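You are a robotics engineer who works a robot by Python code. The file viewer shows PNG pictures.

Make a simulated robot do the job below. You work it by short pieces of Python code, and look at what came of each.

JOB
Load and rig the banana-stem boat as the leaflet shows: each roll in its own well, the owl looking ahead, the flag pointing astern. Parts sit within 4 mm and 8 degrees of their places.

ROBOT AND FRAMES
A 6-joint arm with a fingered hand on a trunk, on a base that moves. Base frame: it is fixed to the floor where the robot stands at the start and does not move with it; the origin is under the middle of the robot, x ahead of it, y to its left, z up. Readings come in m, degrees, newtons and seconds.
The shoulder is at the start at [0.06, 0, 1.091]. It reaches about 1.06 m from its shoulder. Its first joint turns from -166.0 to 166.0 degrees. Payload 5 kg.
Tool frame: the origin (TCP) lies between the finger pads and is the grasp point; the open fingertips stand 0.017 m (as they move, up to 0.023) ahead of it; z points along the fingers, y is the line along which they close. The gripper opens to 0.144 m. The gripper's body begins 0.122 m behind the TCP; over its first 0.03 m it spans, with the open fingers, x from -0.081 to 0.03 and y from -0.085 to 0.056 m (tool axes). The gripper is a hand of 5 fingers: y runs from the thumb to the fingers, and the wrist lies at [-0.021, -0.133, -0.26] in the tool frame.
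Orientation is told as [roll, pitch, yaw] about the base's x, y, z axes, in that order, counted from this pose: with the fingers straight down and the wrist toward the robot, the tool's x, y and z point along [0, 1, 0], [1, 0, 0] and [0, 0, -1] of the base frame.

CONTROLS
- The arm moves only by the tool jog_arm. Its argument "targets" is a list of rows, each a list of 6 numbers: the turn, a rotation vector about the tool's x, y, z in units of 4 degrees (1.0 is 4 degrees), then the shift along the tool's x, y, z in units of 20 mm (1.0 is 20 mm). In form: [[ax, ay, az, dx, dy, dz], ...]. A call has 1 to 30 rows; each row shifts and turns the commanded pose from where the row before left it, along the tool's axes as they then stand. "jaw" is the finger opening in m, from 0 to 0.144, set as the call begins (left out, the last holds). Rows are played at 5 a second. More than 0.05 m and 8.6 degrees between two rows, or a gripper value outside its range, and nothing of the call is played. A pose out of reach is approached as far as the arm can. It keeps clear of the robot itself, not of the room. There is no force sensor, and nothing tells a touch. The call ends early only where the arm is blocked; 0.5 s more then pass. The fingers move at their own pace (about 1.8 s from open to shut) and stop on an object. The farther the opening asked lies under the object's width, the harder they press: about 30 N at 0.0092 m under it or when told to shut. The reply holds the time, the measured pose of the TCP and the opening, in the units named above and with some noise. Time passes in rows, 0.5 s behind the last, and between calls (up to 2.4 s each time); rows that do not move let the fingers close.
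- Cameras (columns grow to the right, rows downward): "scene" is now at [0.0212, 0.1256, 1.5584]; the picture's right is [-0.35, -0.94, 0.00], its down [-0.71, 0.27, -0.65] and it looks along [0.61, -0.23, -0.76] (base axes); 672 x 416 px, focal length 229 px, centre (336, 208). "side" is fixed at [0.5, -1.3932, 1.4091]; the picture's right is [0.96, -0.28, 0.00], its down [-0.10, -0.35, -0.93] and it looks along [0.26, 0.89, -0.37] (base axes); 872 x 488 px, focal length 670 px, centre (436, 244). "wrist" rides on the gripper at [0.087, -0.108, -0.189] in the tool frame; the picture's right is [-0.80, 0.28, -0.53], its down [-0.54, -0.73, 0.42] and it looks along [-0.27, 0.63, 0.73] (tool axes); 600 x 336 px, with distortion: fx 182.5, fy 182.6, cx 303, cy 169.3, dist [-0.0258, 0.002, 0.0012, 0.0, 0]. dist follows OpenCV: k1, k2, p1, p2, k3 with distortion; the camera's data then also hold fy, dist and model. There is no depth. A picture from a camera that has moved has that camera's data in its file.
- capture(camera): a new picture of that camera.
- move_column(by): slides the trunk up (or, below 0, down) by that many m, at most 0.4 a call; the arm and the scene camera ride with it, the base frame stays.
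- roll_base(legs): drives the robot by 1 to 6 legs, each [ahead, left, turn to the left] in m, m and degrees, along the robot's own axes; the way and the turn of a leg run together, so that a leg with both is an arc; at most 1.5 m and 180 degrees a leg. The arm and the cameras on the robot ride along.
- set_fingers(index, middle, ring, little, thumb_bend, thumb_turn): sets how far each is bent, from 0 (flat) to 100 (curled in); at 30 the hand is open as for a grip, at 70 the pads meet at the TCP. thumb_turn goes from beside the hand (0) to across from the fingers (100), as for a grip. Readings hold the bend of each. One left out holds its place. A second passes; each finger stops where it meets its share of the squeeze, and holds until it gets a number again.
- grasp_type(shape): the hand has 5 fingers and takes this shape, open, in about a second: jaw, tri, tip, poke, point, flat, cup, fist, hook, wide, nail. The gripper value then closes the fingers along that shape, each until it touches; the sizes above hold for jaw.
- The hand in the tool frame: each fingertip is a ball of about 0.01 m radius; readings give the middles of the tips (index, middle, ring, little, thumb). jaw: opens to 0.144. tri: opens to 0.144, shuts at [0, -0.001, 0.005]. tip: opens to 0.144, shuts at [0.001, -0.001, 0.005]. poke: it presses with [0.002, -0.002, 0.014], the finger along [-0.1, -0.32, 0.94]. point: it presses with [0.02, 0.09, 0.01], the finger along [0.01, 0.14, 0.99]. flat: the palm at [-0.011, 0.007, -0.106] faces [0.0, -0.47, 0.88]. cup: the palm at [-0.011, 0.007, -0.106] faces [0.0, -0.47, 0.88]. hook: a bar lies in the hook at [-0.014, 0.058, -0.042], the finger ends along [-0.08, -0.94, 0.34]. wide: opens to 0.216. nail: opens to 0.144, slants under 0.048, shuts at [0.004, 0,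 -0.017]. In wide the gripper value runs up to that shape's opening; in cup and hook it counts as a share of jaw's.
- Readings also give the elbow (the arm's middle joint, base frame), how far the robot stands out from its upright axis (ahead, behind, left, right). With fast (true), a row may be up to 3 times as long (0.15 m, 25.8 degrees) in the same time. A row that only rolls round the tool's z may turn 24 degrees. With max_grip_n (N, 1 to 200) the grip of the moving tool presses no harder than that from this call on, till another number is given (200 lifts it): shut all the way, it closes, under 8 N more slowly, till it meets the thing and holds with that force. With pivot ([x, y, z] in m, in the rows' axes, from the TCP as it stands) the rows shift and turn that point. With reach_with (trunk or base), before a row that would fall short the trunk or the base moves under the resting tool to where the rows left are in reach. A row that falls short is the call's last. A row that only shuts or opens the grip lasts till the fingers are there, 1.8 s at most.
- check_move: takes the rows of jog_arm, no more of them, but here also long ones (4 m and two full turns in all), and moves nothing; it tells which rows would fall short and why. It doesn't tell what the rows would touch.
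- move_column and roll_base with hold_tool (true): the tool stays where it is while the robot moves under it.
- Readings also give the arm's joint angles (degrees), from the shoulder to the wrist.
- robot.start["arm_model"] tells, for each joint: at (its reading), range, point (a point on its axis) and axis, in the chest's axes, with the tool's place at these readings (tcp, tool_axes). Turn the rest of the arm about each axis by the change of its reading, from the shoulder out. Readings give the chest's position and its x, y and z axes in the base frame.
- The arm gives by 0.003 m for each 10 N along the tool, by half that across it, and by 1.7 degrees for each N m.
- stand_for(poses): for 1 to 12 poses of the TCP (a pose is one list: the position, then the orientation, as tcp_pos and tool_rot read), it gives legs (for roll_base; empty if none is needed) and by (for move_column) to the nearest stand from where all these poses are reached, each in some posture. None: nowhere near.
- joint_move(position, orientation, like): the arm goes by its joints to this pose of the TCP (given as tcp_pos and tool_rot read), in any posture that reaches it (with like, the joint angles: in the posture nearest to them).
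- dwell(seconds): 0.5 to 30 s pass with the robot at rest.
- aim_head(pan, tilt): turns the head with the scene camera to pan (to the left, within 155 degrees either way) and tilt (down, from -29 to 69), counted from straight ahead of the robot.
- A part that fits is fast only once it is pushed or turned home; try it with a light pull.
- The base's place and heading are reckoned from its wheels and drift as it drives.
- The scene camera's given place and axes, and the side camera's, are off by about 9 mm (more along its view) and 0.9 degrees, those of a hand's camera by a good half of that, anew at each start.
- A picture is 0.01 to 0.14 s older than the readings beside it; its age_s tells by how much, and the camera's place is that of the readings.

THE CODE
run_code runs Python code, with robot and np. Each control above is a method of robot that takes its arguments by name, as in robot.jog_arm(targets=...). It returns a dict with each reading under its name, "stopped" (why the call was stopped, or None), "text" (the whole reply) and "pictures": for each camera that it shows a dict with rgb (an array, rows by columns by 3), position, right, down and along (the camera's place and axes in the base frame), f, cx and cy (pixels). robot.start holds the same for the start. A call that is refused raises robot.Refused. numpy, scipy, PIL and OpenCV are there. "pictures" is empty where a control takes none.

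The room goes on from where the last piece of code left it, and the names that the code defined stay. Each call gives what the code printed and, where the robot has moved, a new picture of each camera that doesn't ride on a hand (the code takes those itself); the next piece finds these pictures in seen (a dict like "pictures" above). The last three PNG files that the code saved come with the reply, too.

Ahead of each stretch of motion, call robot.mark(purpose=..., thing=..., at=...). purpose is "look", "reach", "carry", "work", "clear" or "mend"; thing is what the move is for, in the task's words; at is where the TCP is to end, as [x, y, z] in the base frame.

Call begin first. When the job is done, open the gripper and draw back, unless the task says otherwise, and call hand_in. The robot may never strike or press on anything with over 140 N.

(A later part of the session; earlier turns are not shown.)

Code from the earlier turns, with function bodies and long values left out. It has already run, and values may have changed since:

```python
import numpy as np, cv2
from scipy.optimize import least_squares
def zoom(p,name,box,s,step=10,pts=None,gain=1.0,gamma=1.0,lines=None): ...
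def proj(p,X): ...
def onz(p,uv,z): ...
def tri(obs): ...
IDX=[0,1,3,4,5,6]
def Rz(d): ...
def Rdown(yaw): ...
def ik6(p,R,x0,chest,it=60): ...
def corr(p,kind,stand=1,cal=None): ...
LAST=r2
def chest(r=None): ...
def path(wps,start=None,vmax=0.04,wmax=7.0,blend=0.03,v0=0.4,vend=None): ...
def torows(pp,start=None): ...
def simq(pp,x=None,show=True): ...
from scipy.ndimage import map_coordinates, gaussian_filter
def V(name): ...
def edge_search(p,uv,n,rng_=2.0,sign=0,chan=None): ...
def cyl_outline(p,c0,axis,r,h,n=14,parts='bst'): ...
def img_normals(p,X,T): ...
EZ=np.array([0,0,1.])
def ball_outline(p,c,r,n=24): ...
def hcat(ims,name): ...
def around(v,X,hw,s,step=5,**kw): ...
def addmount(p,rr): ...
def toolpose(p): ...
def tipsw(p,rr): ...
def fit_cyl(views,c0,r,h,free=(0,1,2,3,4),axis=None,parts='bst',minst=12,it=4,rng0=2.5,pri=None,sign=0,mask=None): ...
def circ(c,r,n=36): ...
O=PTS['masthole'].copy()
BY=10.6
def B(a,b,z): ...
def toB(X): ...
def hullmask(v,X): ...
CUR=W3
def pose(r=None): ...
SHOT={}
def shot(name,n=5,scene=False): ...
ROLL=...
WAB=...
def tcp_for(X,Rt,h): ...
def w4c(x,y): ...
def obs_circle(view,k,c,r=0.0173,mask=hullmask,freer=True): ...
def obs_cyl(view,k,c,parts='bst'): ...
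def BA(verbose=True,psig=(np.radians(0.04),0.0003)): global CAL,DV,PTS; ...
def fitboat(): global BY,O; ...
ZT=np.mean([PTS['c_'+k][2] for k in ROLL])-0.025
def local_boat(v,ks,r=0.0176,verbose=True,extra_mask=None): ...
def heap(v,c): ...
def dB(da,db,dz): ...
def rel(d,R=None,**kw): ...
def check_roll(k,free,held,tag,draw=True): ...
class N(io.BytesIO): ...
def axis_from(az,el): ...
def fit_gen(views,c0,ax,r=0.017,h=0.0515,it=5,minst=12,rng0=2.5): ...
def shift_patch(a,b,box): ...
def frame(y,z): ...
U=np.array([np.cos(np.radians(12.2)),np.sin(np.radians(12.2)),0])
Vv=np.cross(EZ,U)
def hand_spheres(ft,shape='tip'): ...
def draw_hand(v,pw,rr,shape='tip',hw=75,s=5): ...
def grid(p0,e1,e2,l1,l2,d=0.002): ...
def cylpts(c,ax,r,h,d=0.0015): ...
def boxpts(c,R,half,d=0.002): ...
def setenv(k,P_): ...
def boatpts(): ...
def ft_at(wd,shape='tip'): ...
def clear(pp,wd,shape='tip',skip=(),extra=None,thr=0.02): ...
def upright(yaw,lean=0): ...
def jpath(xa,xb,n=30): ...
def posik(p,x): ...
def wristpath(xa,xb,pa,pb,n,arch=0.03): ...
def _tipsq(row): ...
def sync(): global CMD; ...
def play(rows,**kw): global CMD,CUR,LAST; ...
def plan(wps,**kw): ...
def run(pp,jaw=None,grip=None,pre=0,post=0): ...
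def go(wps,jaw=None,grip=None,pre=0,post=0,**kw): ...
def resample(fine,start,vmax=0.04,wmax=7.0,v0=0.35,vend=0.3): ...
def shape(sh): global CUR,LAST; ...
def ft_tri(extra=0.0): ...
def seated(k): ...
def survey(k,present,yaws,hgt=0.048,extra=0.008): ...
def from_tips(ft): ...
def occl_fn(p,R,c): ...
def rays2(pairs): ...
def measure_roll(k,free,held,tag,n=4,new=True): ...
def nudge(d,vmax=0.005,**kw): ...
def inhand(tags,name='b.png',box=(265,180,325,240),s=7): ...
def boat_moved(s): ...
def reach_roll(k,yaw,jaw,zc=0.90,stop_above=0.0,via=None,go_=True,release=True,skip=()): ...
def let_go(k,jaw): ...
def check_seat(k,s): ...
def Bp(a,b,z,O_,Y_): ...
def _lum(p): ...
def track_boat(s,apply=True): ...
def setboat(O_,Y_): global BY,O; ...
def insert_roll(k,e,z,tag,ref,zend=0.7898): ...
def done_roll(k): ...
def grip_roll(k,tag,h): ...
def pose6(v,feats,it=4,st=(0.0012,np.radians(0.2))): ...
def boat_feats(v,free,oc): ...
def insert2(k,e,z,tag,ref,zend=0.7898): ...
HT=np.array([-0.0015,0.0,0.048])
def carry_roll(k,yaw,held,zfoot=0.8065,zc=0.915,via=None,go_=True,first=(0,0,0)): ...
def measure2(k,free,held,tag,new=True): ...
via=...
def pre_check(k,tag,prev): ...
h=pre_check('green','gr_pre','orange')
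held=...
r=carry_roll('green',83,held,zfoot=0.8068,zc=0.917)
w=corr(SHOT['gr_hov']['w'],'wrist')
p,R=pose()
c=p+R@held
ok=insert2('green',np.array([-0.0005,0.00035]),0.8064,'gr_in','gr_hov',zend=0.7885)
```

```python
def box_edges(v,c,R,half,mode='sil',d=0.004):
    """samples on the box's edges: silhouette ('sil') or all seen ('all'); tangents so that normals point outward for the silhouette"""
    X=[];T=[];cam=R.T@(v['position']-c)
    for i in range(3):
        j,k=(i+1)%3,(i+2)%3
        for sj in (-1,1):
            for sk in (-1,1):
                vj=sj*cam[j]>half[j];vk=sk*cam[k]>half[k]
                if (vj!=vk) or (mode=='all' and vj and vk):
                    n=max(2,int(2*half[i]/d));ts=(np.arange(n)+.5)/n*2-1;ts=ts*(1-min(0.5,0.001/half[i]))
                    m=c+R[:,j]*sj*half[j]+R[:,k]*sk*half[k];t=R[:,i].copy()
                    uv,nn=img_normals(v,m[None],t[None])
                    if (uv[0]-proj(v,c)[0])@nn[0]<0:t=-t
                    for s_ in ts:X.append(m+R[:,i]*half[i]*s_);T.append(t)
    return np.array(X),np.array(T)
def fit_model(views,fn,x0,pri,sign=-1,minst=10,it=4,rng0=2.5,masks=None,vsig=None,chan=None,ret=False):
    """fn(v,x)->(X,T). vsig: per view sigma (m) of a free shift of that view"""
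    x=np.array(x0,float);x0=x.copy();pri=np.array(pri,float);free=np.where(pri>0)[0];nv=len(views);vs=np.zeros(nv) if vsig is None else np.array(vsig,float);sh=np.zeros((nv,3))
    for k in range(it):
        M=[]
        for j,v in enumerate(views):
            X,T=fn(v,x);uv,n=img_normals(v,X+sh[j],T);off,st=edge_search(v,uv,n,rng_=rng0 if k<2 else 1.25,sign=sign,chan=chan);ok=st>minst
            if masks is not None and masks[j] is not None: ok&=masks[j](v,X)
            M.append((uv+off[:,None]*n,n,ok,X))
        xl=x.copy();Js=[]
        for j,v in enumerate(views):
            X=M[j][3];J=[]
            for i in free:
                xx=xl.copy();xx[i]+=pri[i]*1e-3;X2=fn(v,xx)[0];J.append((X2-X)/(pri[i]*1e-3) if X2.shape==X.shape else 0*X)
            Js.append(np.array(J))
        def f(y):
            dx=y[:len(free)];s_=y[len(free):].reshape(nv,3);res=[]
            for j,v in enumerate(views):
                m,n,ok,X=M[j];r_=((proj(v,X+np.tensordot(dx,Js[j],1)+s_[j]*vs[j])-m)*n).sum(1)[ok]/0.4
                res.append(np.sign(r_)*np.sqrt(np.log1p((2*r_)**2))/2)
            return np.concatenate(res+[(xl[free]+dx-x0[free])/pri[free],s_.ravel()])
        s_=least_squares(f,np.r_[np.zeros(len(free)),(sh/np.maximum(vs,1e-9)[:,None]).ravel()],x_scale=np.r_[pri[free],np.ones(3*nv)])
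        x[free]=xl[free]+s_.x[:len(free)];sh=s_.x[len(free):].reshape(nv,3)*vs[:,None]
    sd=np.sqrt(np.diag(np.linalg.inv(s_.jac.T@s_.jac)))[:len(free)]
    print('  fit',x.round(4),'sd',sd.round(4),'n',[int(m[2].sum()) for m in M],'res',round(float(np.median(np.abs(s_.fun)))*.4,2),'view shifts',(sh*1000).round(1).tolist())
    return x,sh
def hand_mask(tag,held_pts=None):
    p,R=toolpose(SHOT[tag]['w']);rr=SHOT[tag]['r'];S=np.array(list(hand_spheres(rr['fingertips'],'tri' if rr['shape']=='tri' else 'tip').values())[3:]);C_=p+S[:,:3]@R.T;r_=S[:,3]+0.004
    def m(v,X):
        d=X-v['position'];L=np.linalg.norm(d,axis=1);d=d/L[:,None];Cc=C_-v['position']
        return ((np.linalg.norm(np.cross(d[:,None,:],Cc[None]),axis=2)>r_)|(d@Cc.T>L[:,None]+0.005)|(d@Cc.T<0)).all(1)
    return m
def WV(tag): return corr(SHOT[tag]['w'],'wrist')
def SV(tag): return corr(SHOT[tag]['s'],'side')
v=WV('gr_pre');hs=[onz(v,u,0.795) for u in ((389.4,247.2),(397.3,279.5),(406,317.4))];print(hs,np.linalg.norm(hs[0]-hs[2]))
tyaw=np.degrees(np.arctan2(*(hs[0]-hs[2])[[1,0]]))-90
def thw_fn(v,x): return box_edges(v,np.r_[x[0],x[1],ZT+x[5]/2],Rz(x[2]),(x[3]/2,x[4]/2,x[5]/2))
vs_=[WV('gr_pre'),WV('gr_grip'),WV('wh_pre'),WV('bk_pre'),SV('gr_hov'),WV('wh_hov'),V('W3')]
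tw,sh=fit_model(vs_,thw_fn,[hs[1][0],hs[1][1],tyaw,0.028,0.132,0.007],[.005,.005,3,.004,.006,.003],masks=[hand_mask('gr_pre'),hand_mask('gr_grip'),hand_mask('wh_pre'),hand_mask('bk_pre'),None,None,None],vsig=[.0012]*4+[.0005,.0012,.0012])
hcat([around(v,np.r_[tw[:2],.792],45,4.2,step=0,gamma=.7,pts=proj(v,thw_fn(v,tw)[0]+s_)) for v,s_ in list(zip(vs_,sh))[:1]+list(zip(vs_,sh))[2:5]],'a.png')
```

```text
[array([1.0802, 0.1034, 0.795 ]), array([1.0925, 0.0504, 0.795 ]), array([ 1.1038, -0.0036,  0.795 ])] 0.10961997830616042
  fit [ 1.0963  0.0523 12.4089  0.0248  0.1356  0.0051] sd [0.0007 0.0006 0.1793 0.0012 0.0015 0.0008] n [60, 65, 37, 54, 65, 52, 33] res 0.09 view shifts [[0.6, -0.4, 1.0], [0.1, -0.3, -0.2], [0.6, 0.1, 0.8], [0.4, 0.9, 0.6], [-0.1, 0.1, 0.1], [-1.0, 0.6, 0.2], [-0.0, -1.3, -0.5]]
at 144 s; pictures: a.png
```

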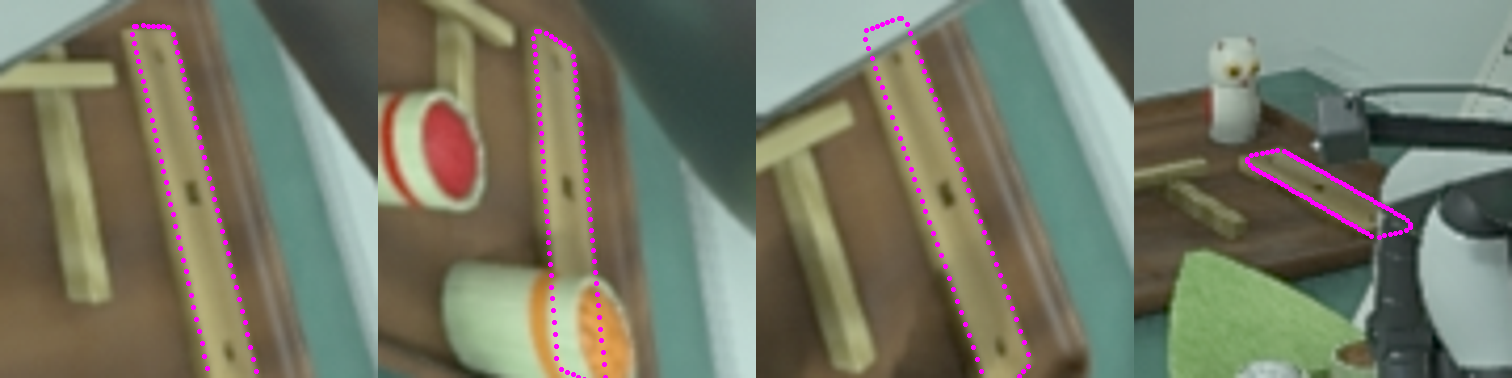

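```python
def dark_spot(v,X,rad=3.0,sign=1):
    u=proj(v,X)[0];g=v['rgb'].astype(np.float32).mean(2)*sign;d=gaussian_filter(g,2.0)-gaussian_filter(g,0.7)
    ys,xs=np.mgrid[-rad:rad+.01:.125,-rad:rad+.01:.125];val=map_coordinates(d,[u[1]+ys,u[0]+xs],order=3);val[np.hypot(xs,ys)>rad]=0
    wv=np.clip(val-0.5*val.max(),0,None);from scipy.ndimage import label
    lab,_=label(wv>0);wv*=lab==lab.flat[val.argmax()];return u+[(wv*xs).sum()/wv.sum(),(wv*ys).sum()/wv.sum()],val.max()
VS={'gr_pre':WV('gr_pre'),'gr_grip':WV('gr_grip'),'wh_pre':WV('wh_pre'),'bk_pre':WV('bk_pre'),'W3':V('W3'),'W1':V('W1'),'W':V('W'),'S':SV('gr_pre'),'gr_hov':WV('gr_hov'),'or_hov':WV('or_hov'),'br_fallen':WV('br_fallen'),'ye_pre':WV('ye_pre')}
for i,h_ in enumerate(hs):
    ob=[]
    for k,v in VS.items():
        u=proj(v,h_)[0]
        if not(3<u[0]<v['rgb'].shape[1]-4 and 3<u[1]<v['rgb'].shape[0]-4):continue
        if k in SHOT and not hand_mask(k)(v,h_[None])[0]:continue
        uv,st=dark_spot(v,h_,2.0)
        if st>3: ob.append((k,v,uv,st))
    X,e=tri([(o[1],o[2]) for o in ob]);print(i,X,[(o[0],e_.tolist(),round(float(o[3]))) for o,e_ in zip(ob,e)])
v=WV('gr_pre');print([ (lambda X:(round(X@U,4),round(X@Vv,4)))(onz(v,u,z)) for u,z in (((383.3,240.3),.795),((392.3,240.3),.795),((403,328.3),.795),((413,324.5),.795),((380.3,240.3),ZT),((399.6,327),ZT),((409.5,285),.797),((415,285),.797),((379.5,253),.808))])
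around(SV('gr_pre'),hs[1],30,22,step=5,gamma=.7).save('a.png')
```

```text
0 [1.0782 0.103  0.7953] [('W3', [0.5, -0.1], 25), ('W1', [-0.1, -0.4], 20), ('S', [-0.4, -0.9], 6), ('gr_hov', [-0.7, 1.6], 4), ('br_fallen', [0.3, -1.0], 7), ('ye_pre', [-1.3, 0.8], 34)]
code75:6: RuntimeWarning: invalid value encountered in scalar divide
  lab,_=label(wv>0);wv*=lab==lab.flat[val.argmax()];return u+[(wv*xs).sum()/wv.sum(),(wv*ys).sum()/wv.sum()],val.max()
1 [1.0908 0.0503 0.7952] [('gr_pre', [-0.5, -0.2], 31), ('gr_grip', [0.2, -0.3], 26), ('wh_pre', [-0.2, -0.1], 33), ('bk_pre', [-0.4, 0.5], 36), ('W1', [0.2, -0.1], 27), ('W', [0.2, 0.2], 7), ('S', [0.2, -0.3], 21), ('gr_hov', [0.2, -0.2], 17), ('ye_pre', [-0.5, -0.5], 29)]
2 [ 1.1017 -0.0028  0.7959] [('gr_pre', [-0.5, -0.8], 30), ('gr_grip', [0.4, -0.6], 30), ('wh_pre', [-1.0, 0.5], 13), ('bk_pre', [-0.2, 0.8], 27), ('W1', [0.2, -0.1], 20), ('S', [-0.2, -0.2], 4), ('br_fallen', [0.4, -0.2], 9)]
[(np.float64(1.0633), np.float64(-0.115)), (np.float64(1.093), np.float64(-0.114)), (np.float64(1.0633), np.float64(-0.2488)), (np.float64(1.0932), np.float64(-0.2487)), (np.float64(1.0642), np.float64(-0.114)), (np.float64(1.0654), np.float64(-0.2486)), (np.float64(1.1094), np.float64(-0.1925)), (np.float64(1.1278), np.float64(-0.1939)), (np.float64(1.0258), np.float64(-0.1386))]
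at 144 s; pictures: a.png
```

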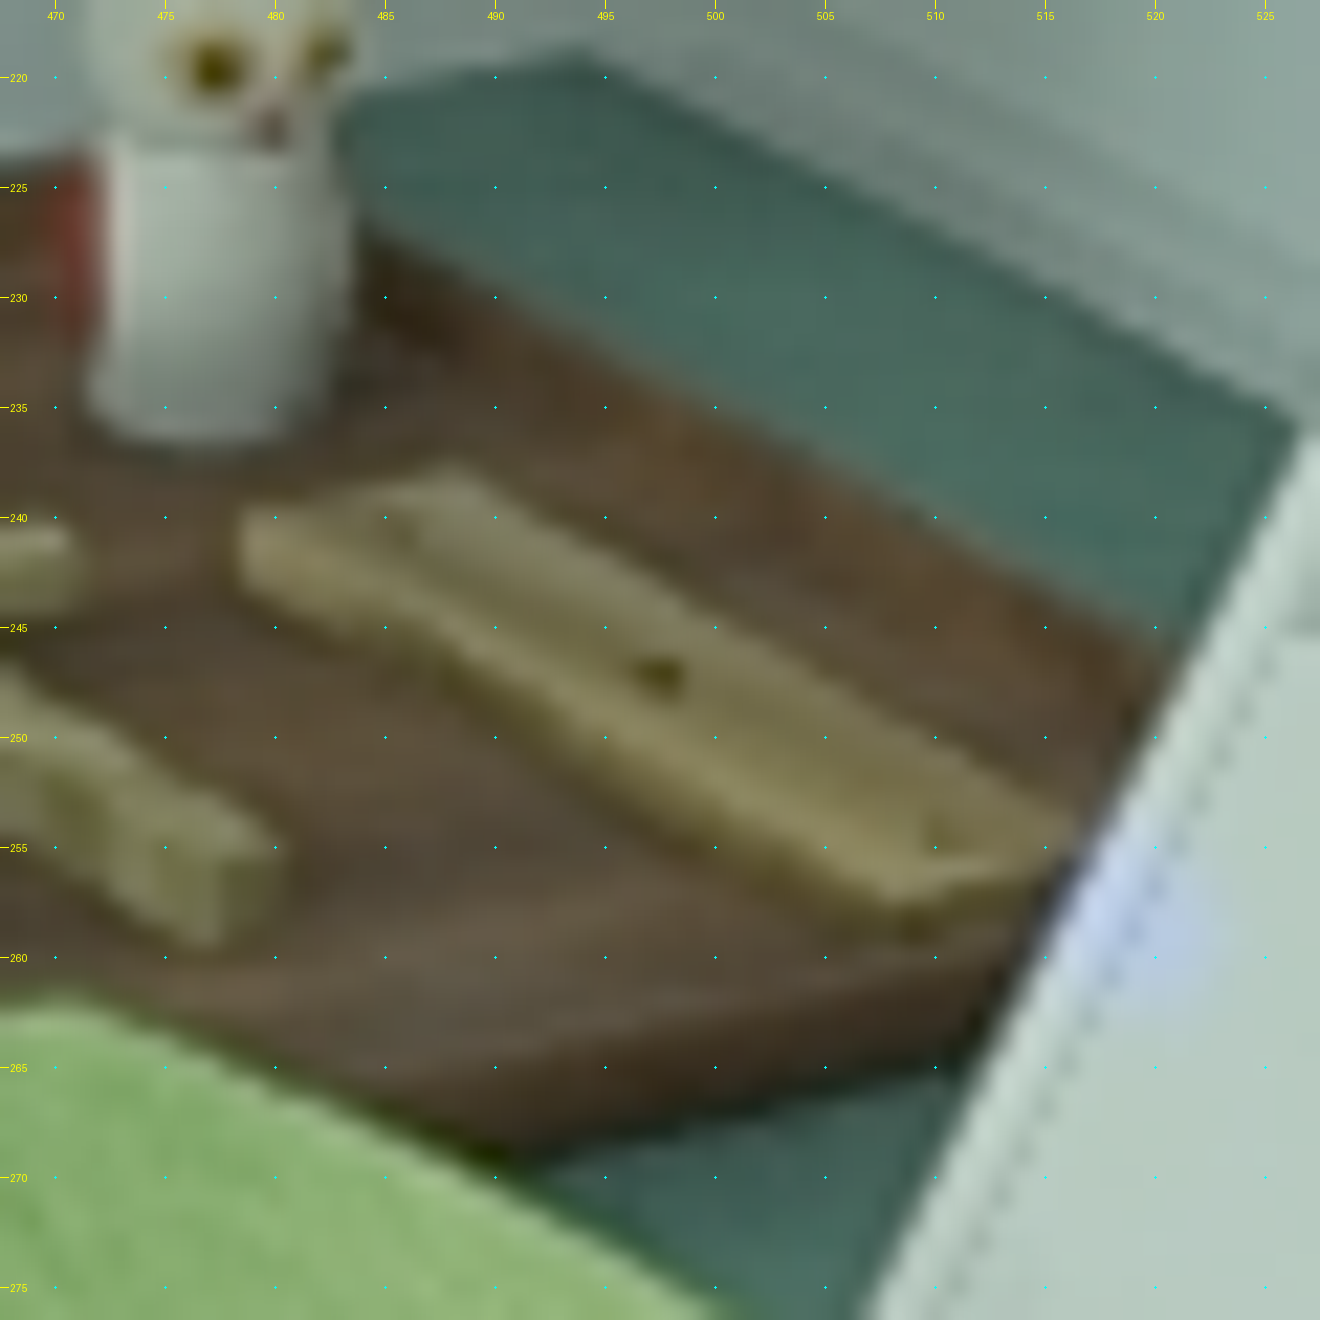

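```python
done_roll('green')
TWC=np.array([1.0912,0.0503,ZT+0.004]);TWY=12.4
setenv('thwart',boxpts(TWC,Rz(TWY),(.015,.067,.004)))
x0=np.array(LAST['joint angles'])[IDX];p,R=CMD
wps=[(np.r_[p[:2],0.915],R),(np.array([1.0,-0.12,0.93]),Rdown(35)),(np.r_[TWC[:2],0.89]-U*0.01,Rdown(TWY)),(np.r_[TWC[:2],0.85],Rdown(TWY))]
pp=plan(wps,blend=0.04);o=simq(pp,x0);print(o.round(0));print(clear(pp,0.04))
st=(np.r_[TWC[:2],0.80],Rdown(TWY));xs=ik6(*st,o[-1,:6],chest())[0];print(xs)
for fy in (BY-90,BY+90):
    wps=[(np.r_[TWC[:2],0.89],Rdown(TWY)),(np.array([0.97,-0.12,0.92]),Rdown((TWY+fy)/2)),(B(0,0,0.91),Rdown(fy)),(B(0,0,0.83),Rdown(fy))]
    pp=path(wps,start=st,blend=0.04);o=simq(pp,xs);print(clear(pp,0.03,skip=('thwart',)))
```

```text
rows 17 q end [-14.  48.  75. -28.  26.  24.] min [ -14.   24.   74.  -28.   22. -149.] max [ 36.  48. 102.  36.  92.  24.] err 0.1 sv 4.9 step 21.9
[[  36.   47.   74.   10.   89. -149.    0.    9.]
 [  36.   45.   74.    9.   92. -148.    0.    9.]
 [  35.   41.   77.   11.   90. -144.    0.   10.]
 [  32.   37.   83.   17.   82. -136.    0.   10.]
 [  28.   34.   88.   22.   73. -127.    0.   11.]
 [  25.   30.   93.   28.   64. -118.    0.   11.]
 [  20.   28.   97.   32.   56. -109.    0.   10.]
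 [  16.   26.  100.   35.   47.  -99.    0.    9.]
 [  11.   24.  102.   36.   39.  -87.    0.    8.]
 [   5.   24.  102.   34.   31.  -71.    0.    6.]
 [   1.   26.  100.   27.   26.  -55.    0.    5.]
 [  -4.   29.   96.   15.   23.  -35.    0.    5.]
 [  -7.   33.   91.    0.   22.  -13.    0.    5.]
 [ -11.   38.   85.  -15.   24.    7.    0.    5.]
 [ -14.   42.   79.  -25.   27.   20.    0.    6.]
 [ -14.   46.   76.  -27.   27.   23.    0.    6.]
 [ -14.   48.   75.  -28.   26.   24.    0.    6.]]
{'in_orange': (19.4, 'thumb', 0), 'in_green': (9.5, 'tip0', 0)}
[-14.2139  52.5451  74.4008 -31.3161  21.5072  30.0527]
rows 19 q end [  7.  37.  97. -65.  62. 100.] min [-14.  23.  75. -65.  23.  23.] max [  7.  50. 105. -28.  69. 100.] err 0.1 sv 5.0 step 13.7
{'boat': (13.1, 'tip0', 18), 'tray': (14.6, 'tip0', 0), 'in_black': (2.0, 'th3', 18), 'in_yellow': (4.5, 'th3', 18), 'in_red': (-1.0, 'dip0', 18), 'in_green': (-0.1, 'dip0', 18)}
rows 19 q end [  29.   55.   65.    3.   97. -159.] min [ -14.   27.   65.  -30.   23. -159.] max [ 29.  55. 100.  37. 104.  27.] err 0.1 sv 5.0 step 23.9
{'boat': (13.1, 'tip0', 18), 'tray': (14.0, 'tip0', 0), 'in_black': (-0.2, 'dip0', 18), 'in_yellow': (-1.1, 'dip0', 18), 'in_red': (4.6, 'th3', 18), 'in_green': (2.1, 'th3', 18)}
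at 144 s; pictures: none, as the robot has not moved
```

```python
r=let_go('green',0.042)
p,R=CMD
wps=[(np.r_[p[:2],0.915],R),(np.array([1.0,-0.12,0.925]),Rdown(35)),(np.r_[TWC[:2],0.885]-U*0.008,Rdown(TWY)),(np.r_[TWC[:2],0.855],Rdown(TWY))]
pp=plan(wps,blend=0.035,vmax=0.032,v0=0.3);o=simq(pp);print(clear(plan(wps,blend=0.035,vmax=0.006),ft_tri(0.015),'tri'));ck=robot.check_move(targets=torows(pp,CMD))['text'];print(ck);assert 'every row' in ck
robot.mark(purpose="reach",thing="thwart",at=TWC.round(3).tolist())
r=run(pp)
r=shape('nail')
w,s=shot('tw0',n=4);track_boat(s,apply=False)
zoom(w,'a.png',(150,80,450,336),4.5,step=10,gain=1.1,pts=proj(w,[TWC+[0,0,.004]+Rz(TWY)@[x_,y_,0] for x_,y_ in ((0,0),(0,.055),(0,-.055),(.015,.067),(-.015,.067),(.015,-.067),(-.015,-.067))]))
zoom(s,'b.png',(440,150,630,390),5.5,step=0,gain=1.3)
```

```text
t 145.2 cmd [ 0.9661 -0.4234  0.8364] pic-cmd [-0.3  0.5 -1.2] read-cmd [-0.2  1.2 -0.2] drot [-0.01 -0.07  0.07] w 0.042 stopped None q [  36.1   48.8   75.1   11.8   86.3 -149.4] chest z 1.0909
rows 21 q end [-14.  48.  74. -28.  27.  23.] min [ -14.   24.   74.  -28.   21. -149.] max [ 36.  48. 102.  37.  93.  23.] err 0.1 sv 4.8 step 17.9
{'boat': (11.5, 'thumb', 0), 'in_red': (12.4, 'tip1', 0), 'in_orange': (13.6, 'thumb', 0), 'in_green': (3.4, 'tip1', 0)}
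every row is in reach
fingertips at the last pose, as now bent (base frame): [[1.118, 0.069, 0.848], [1.123, 0.046, 0.848], [1.088, 0.015, 0.934], [1.091, -0.002, 0.944], [1.058, 0.044, 0.85]]
t 150.5 cmd [1.0912 0.0503 0.855 ] pic-cmd [0.2 1.3 0.4] read-cmd [-0.7  1.8  0.8] drot [-0.02  0.02  0.27] w 0.0422 stopped None q [-14.2  47.4  74.7 -27.1  26.6  22.7] chest z 1.0909
151.4 0.1297 [[-0.0002, 0.0802, 0.0043], [-0.0119, -0.0043, -0.0636], [-0.0352, -0.0099, -0.0791], [-0.0524, -0.0125, -0.0874], [0.0003, -0.0822, 0.0036]] [31.0, 92.0, 95.0, 96.0, 34.0, 98.0]
boat moved (mm, mm, deg) [ 0.68  2.48 -0.24] res 0.44
at 154 s; pictures: scene, side, a.png, b.png
```

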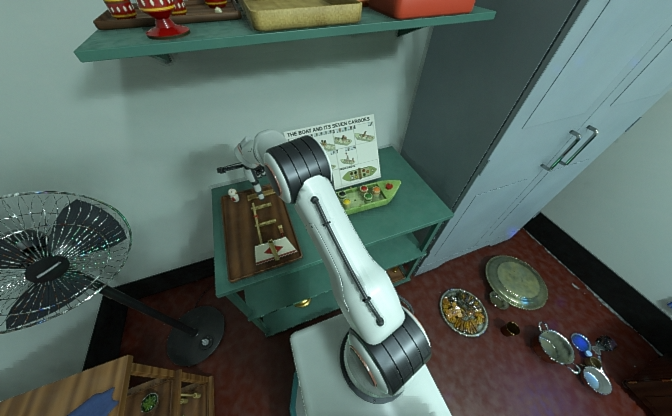

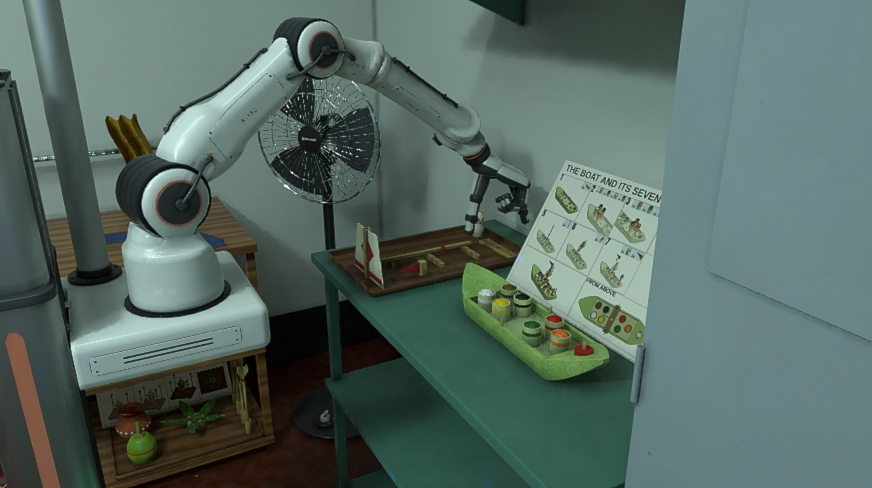

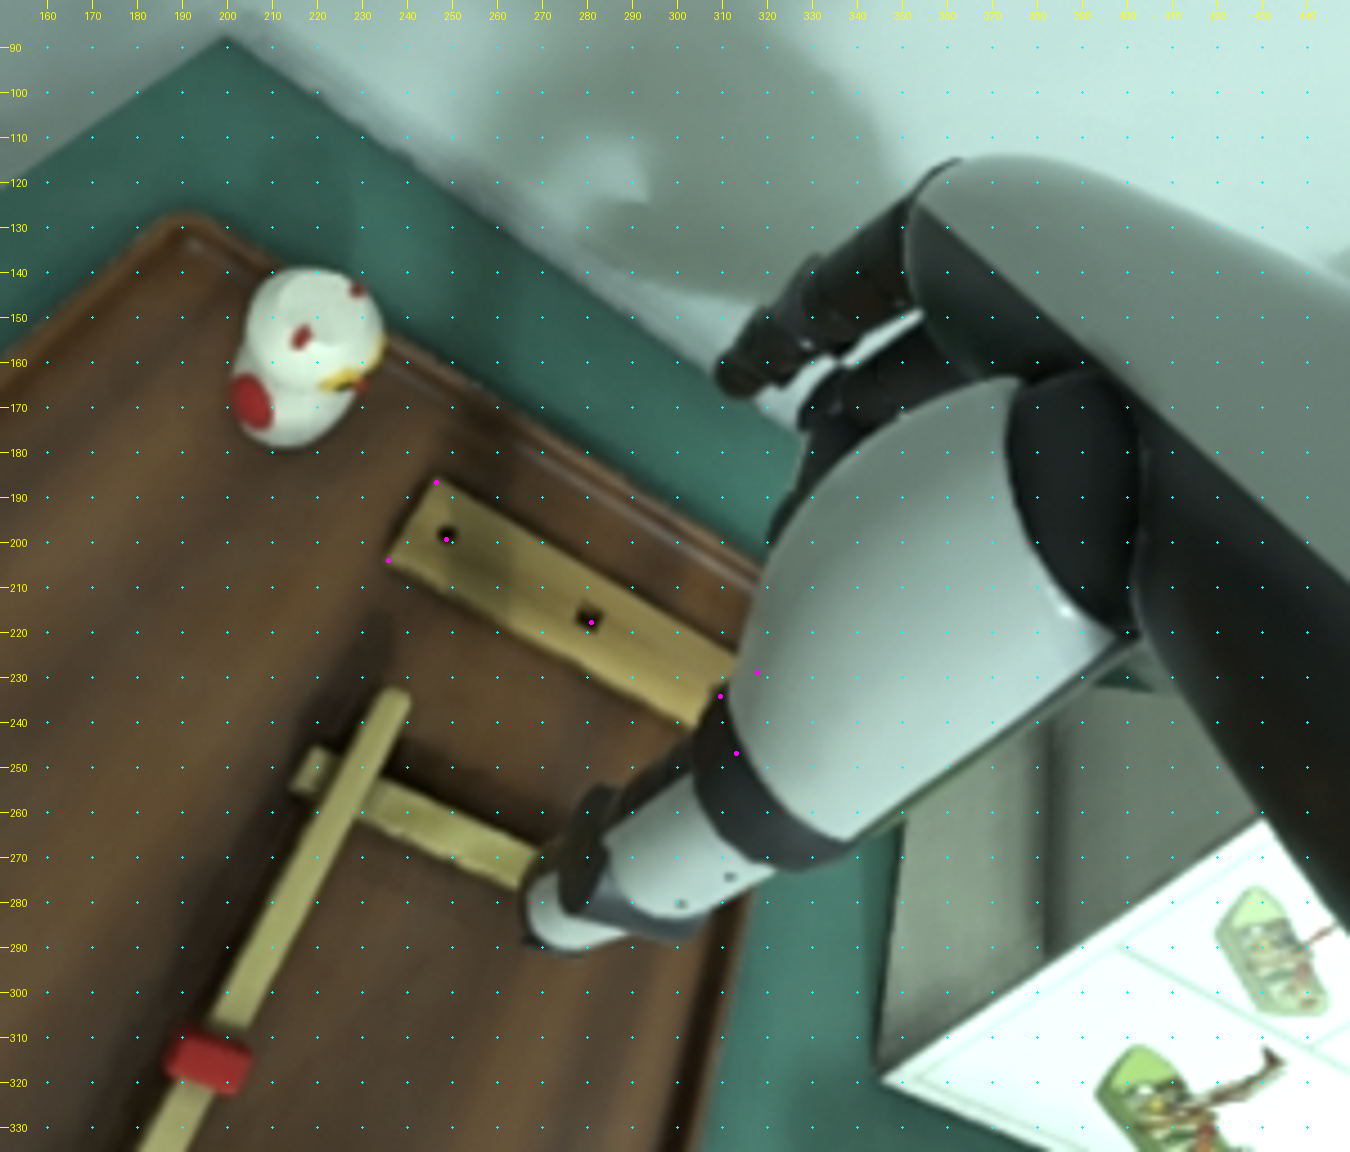

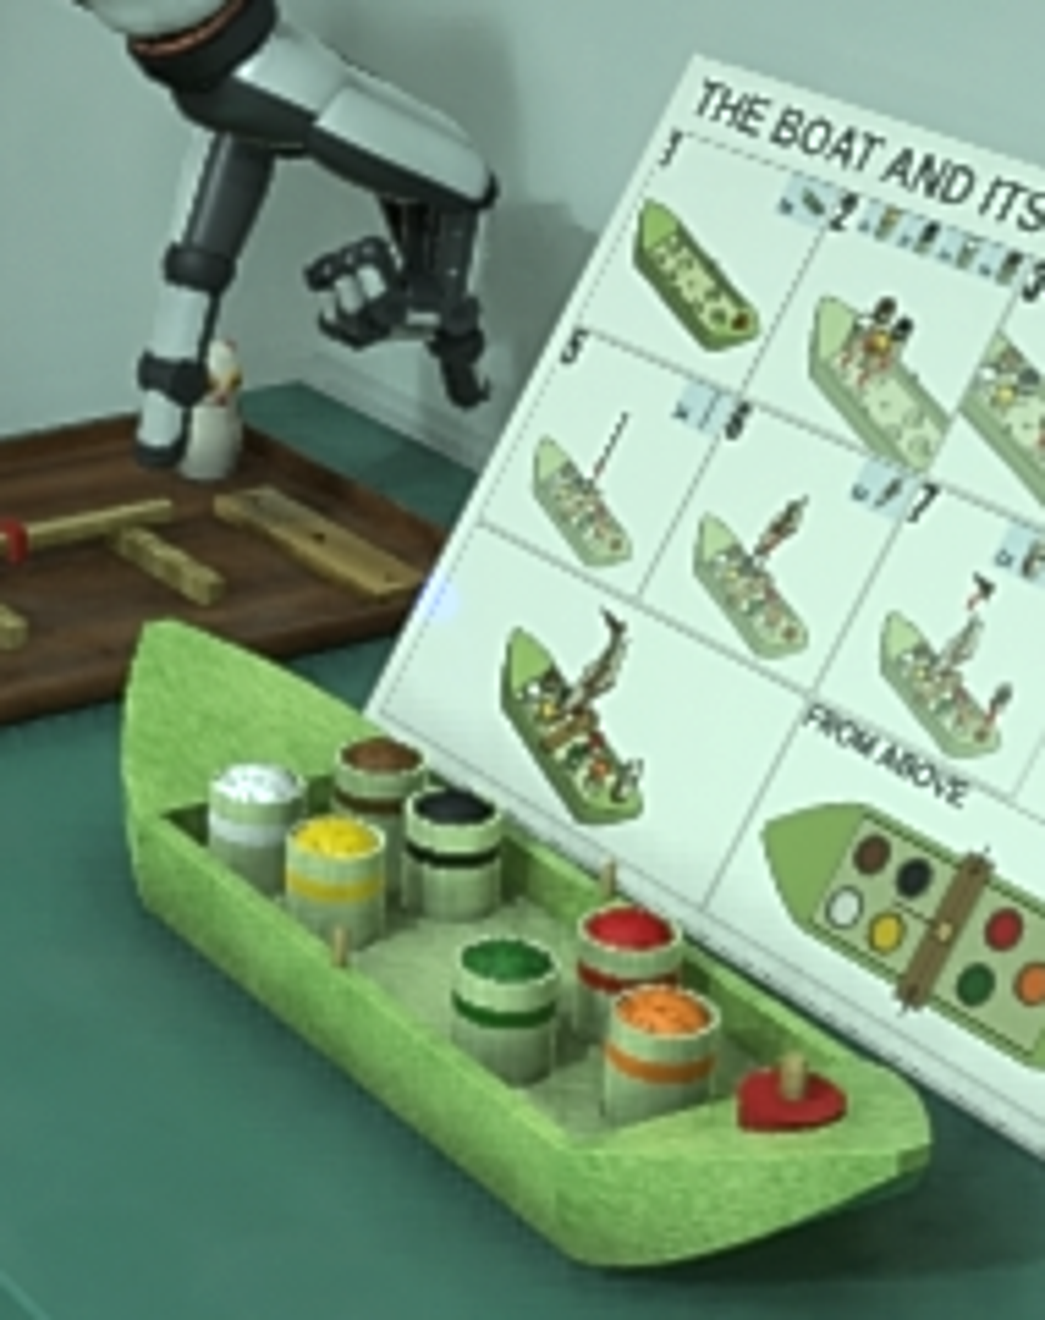

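```python
p,R=CMD
r=go([(np.r_[TWC[:2]+[0.0005,-0.0005],0.818],R)],jaw=0.040,vmax=0.0065,v0=0.5,vend=0.6);print(r['fingertips'],r['bend'])
w,s=shot('tw1',n=4)
tp=tipsw(CUR,r)[[0,4]];print(tp,[(t@U).round(4) for t in tp])
hcat([around(w,TWC+EZ*.01,45,8.5,step=10,gamma=.7,lines=[ball_outline(w,t,.01) for t in tp]),around(s,TWC+EZ*.03,32,12,step=10,gamma=.6,lines=[ball_outline(s,t,.01) for t in tp])],'a.png')
```

```text
t 158.1 cmd [1.0917 0.0498 0.818 ] pic-cmd [-1.1  0.5 -0.8] read-cmd [-0.   1.3 -0.1] drot [-0.01  0.12  0.31] w 0.0403 stopped None q [-14.1  50.6  74.8 -29.2  22.9  26.9] chest z 1.0909
[[0.0019, 0.0312, -0.0163], [-0.0137, -0.0069, -0.0669], [-0.0352, -0.0099, -0.0791], [-0.0524, -0.0125, -0.0874], [0.0014, -0.0331, -0.0172]] [70.0, 93.0, 95.0, 96.0, 48.0, 100.0]
[[1.1207 0.059  0.8335]
 [1.0581 0.0444 0.8345]] [np.float64(1.1079), np.float64(1.0436)]
at 158 s; pictures: scene, side, a.png
```

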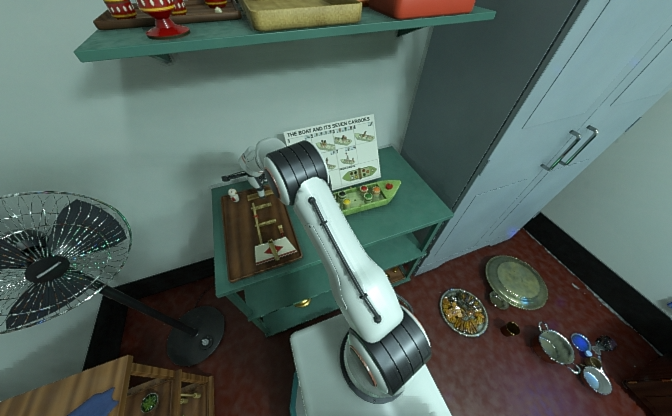

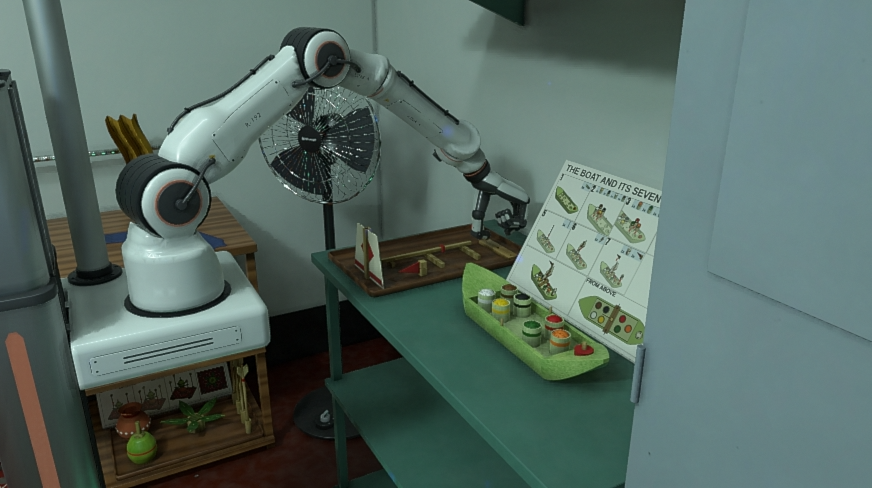

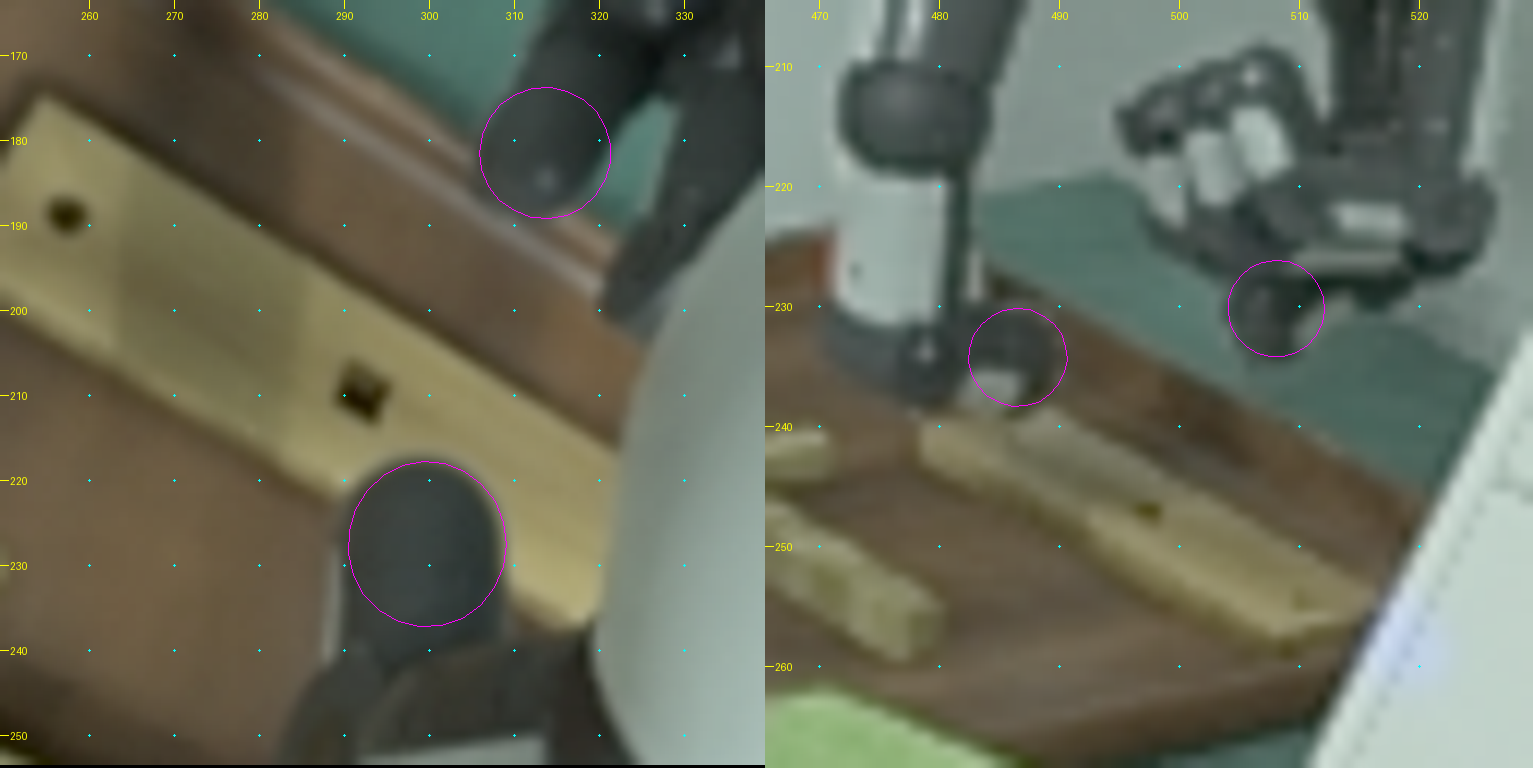

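```python
import inspect
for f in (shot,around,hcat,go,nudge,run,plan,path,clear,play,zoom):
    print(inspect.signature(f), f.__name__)
print(CMD)
w,s=shot('tw1',3,False)
from PIL import Image
Image.fromarray(w['rgb']).resize((1500,840),Image.LANCZOS).save('w.png')
Image.fromarray(s['rgb']).resize((1744,976),Image.LANCZOS).save('s.png')
print(LAST['text'] if 'text' in LAST else LAST.keys())
```

```text
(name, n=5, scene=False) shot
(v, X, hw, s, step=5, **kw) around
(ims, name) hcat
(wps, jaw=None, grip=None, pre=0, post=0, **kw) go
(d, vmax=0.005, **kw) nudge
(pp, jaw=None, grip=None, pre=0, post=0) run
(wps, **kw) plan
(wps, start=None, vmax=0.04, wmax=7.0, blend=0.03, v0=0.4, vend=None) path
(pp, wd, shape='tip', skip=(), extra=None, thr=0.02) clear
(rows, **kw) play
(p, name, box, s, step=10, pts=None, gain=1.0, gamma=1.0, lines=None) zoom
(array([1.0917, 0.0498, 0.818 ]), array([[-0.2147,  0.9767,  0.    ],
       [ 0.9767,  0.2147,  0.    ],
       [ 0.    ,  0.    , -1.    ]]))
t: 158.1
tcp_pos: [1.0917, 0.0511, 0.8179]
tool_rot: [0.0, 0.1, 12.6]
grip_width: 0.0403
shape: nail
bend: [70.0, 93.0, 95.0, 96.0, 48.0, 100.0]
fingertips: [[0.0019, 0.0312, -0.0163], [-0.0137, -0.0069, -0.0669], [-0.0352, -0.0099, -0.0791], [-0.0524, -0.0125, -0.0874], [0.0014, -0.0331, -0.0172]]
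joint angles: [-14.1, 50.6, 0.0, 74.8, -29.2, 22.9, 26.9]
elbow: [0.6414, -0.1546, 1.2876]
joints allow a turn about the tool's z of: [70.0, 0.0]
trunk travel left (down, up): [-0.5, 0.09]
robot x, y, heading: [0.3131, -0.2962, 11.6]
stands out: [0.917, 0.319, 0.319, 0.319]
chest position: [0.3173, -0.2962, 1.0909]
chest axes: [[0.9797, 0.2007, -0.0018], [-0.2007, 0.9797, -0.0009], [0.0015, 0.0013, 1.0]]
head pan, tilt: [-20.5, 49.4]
at 158 s; pictures: w.png, s.png
```

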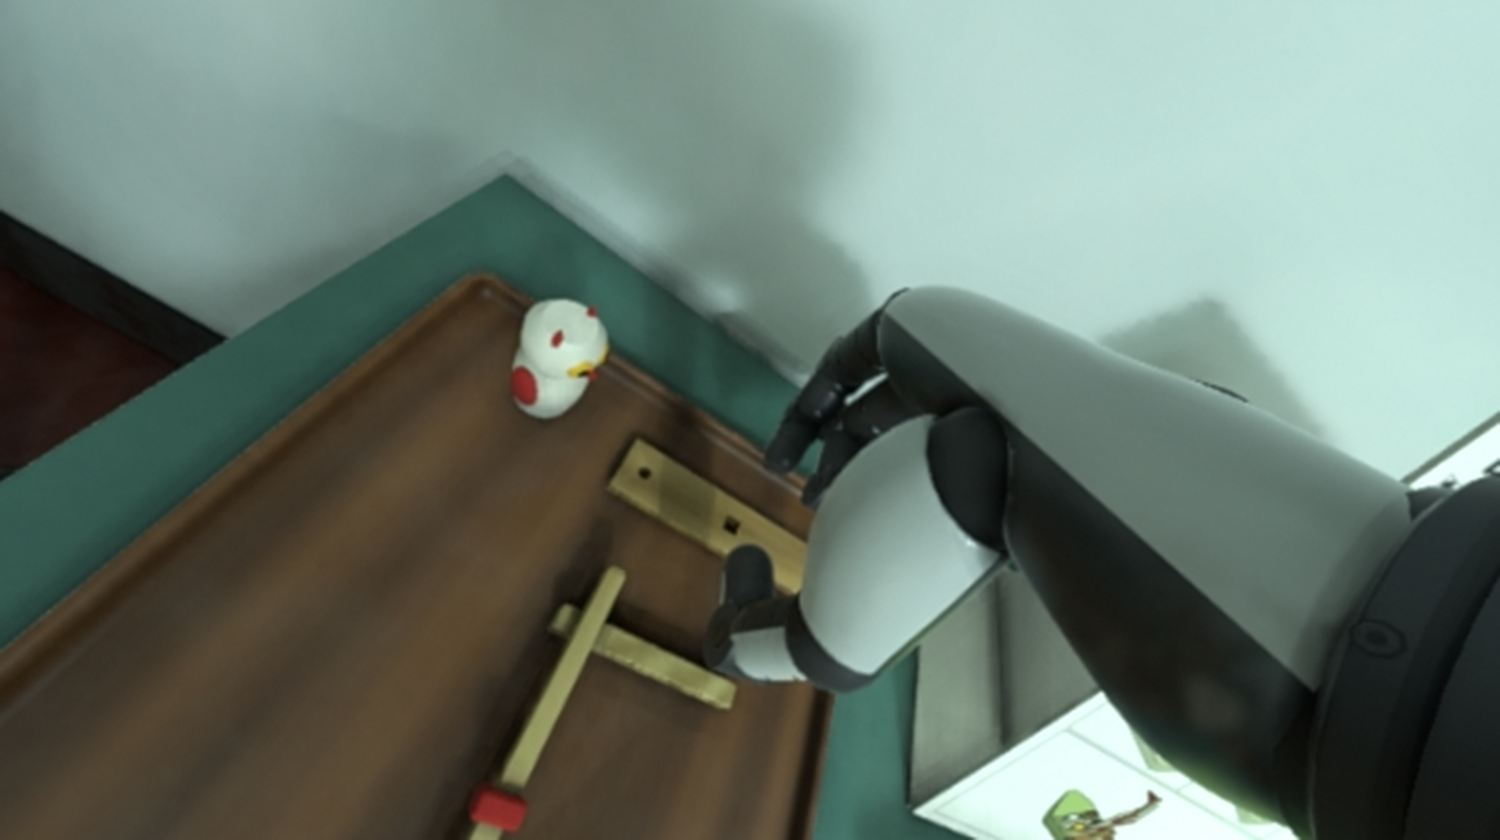

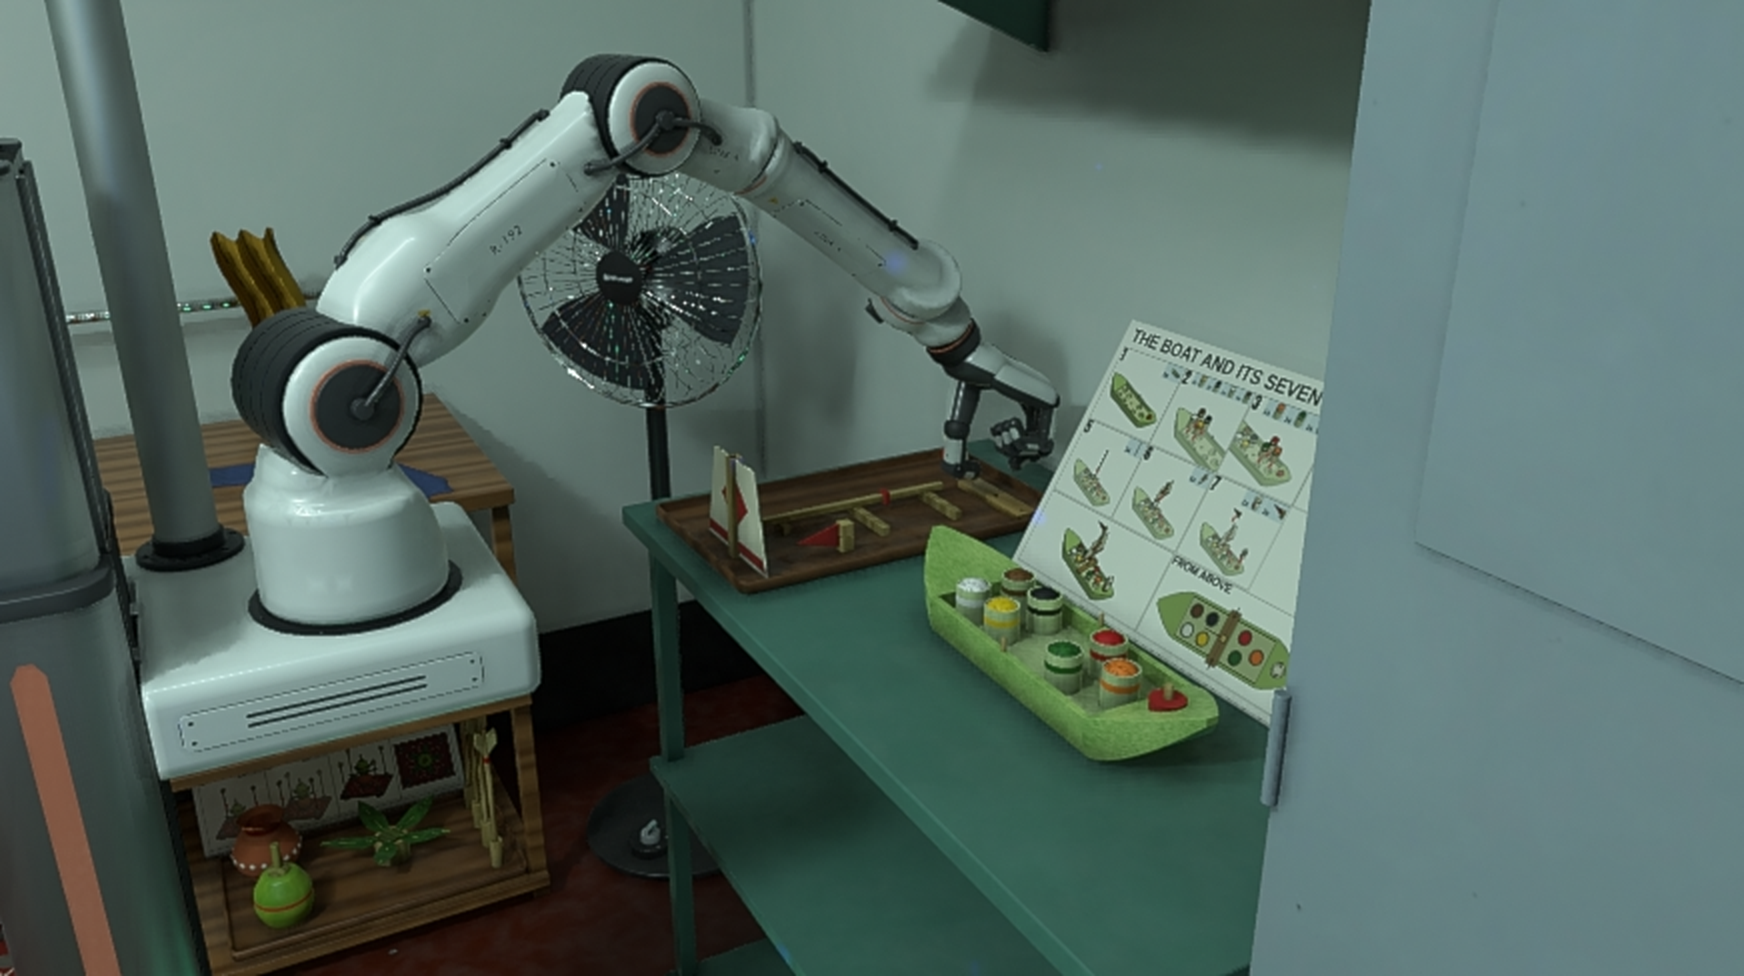

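```python
a=around(s,np.array([1.085,0.05,0.83]),50,12,gamma=0.7)
a.save('a.png')
b=around(w,np.array([1.085,0.05,0.80]),60,10,gamma=0.7); b.save('b.png')
```

```text
at 158 s; pictures: a.png, b.png
```

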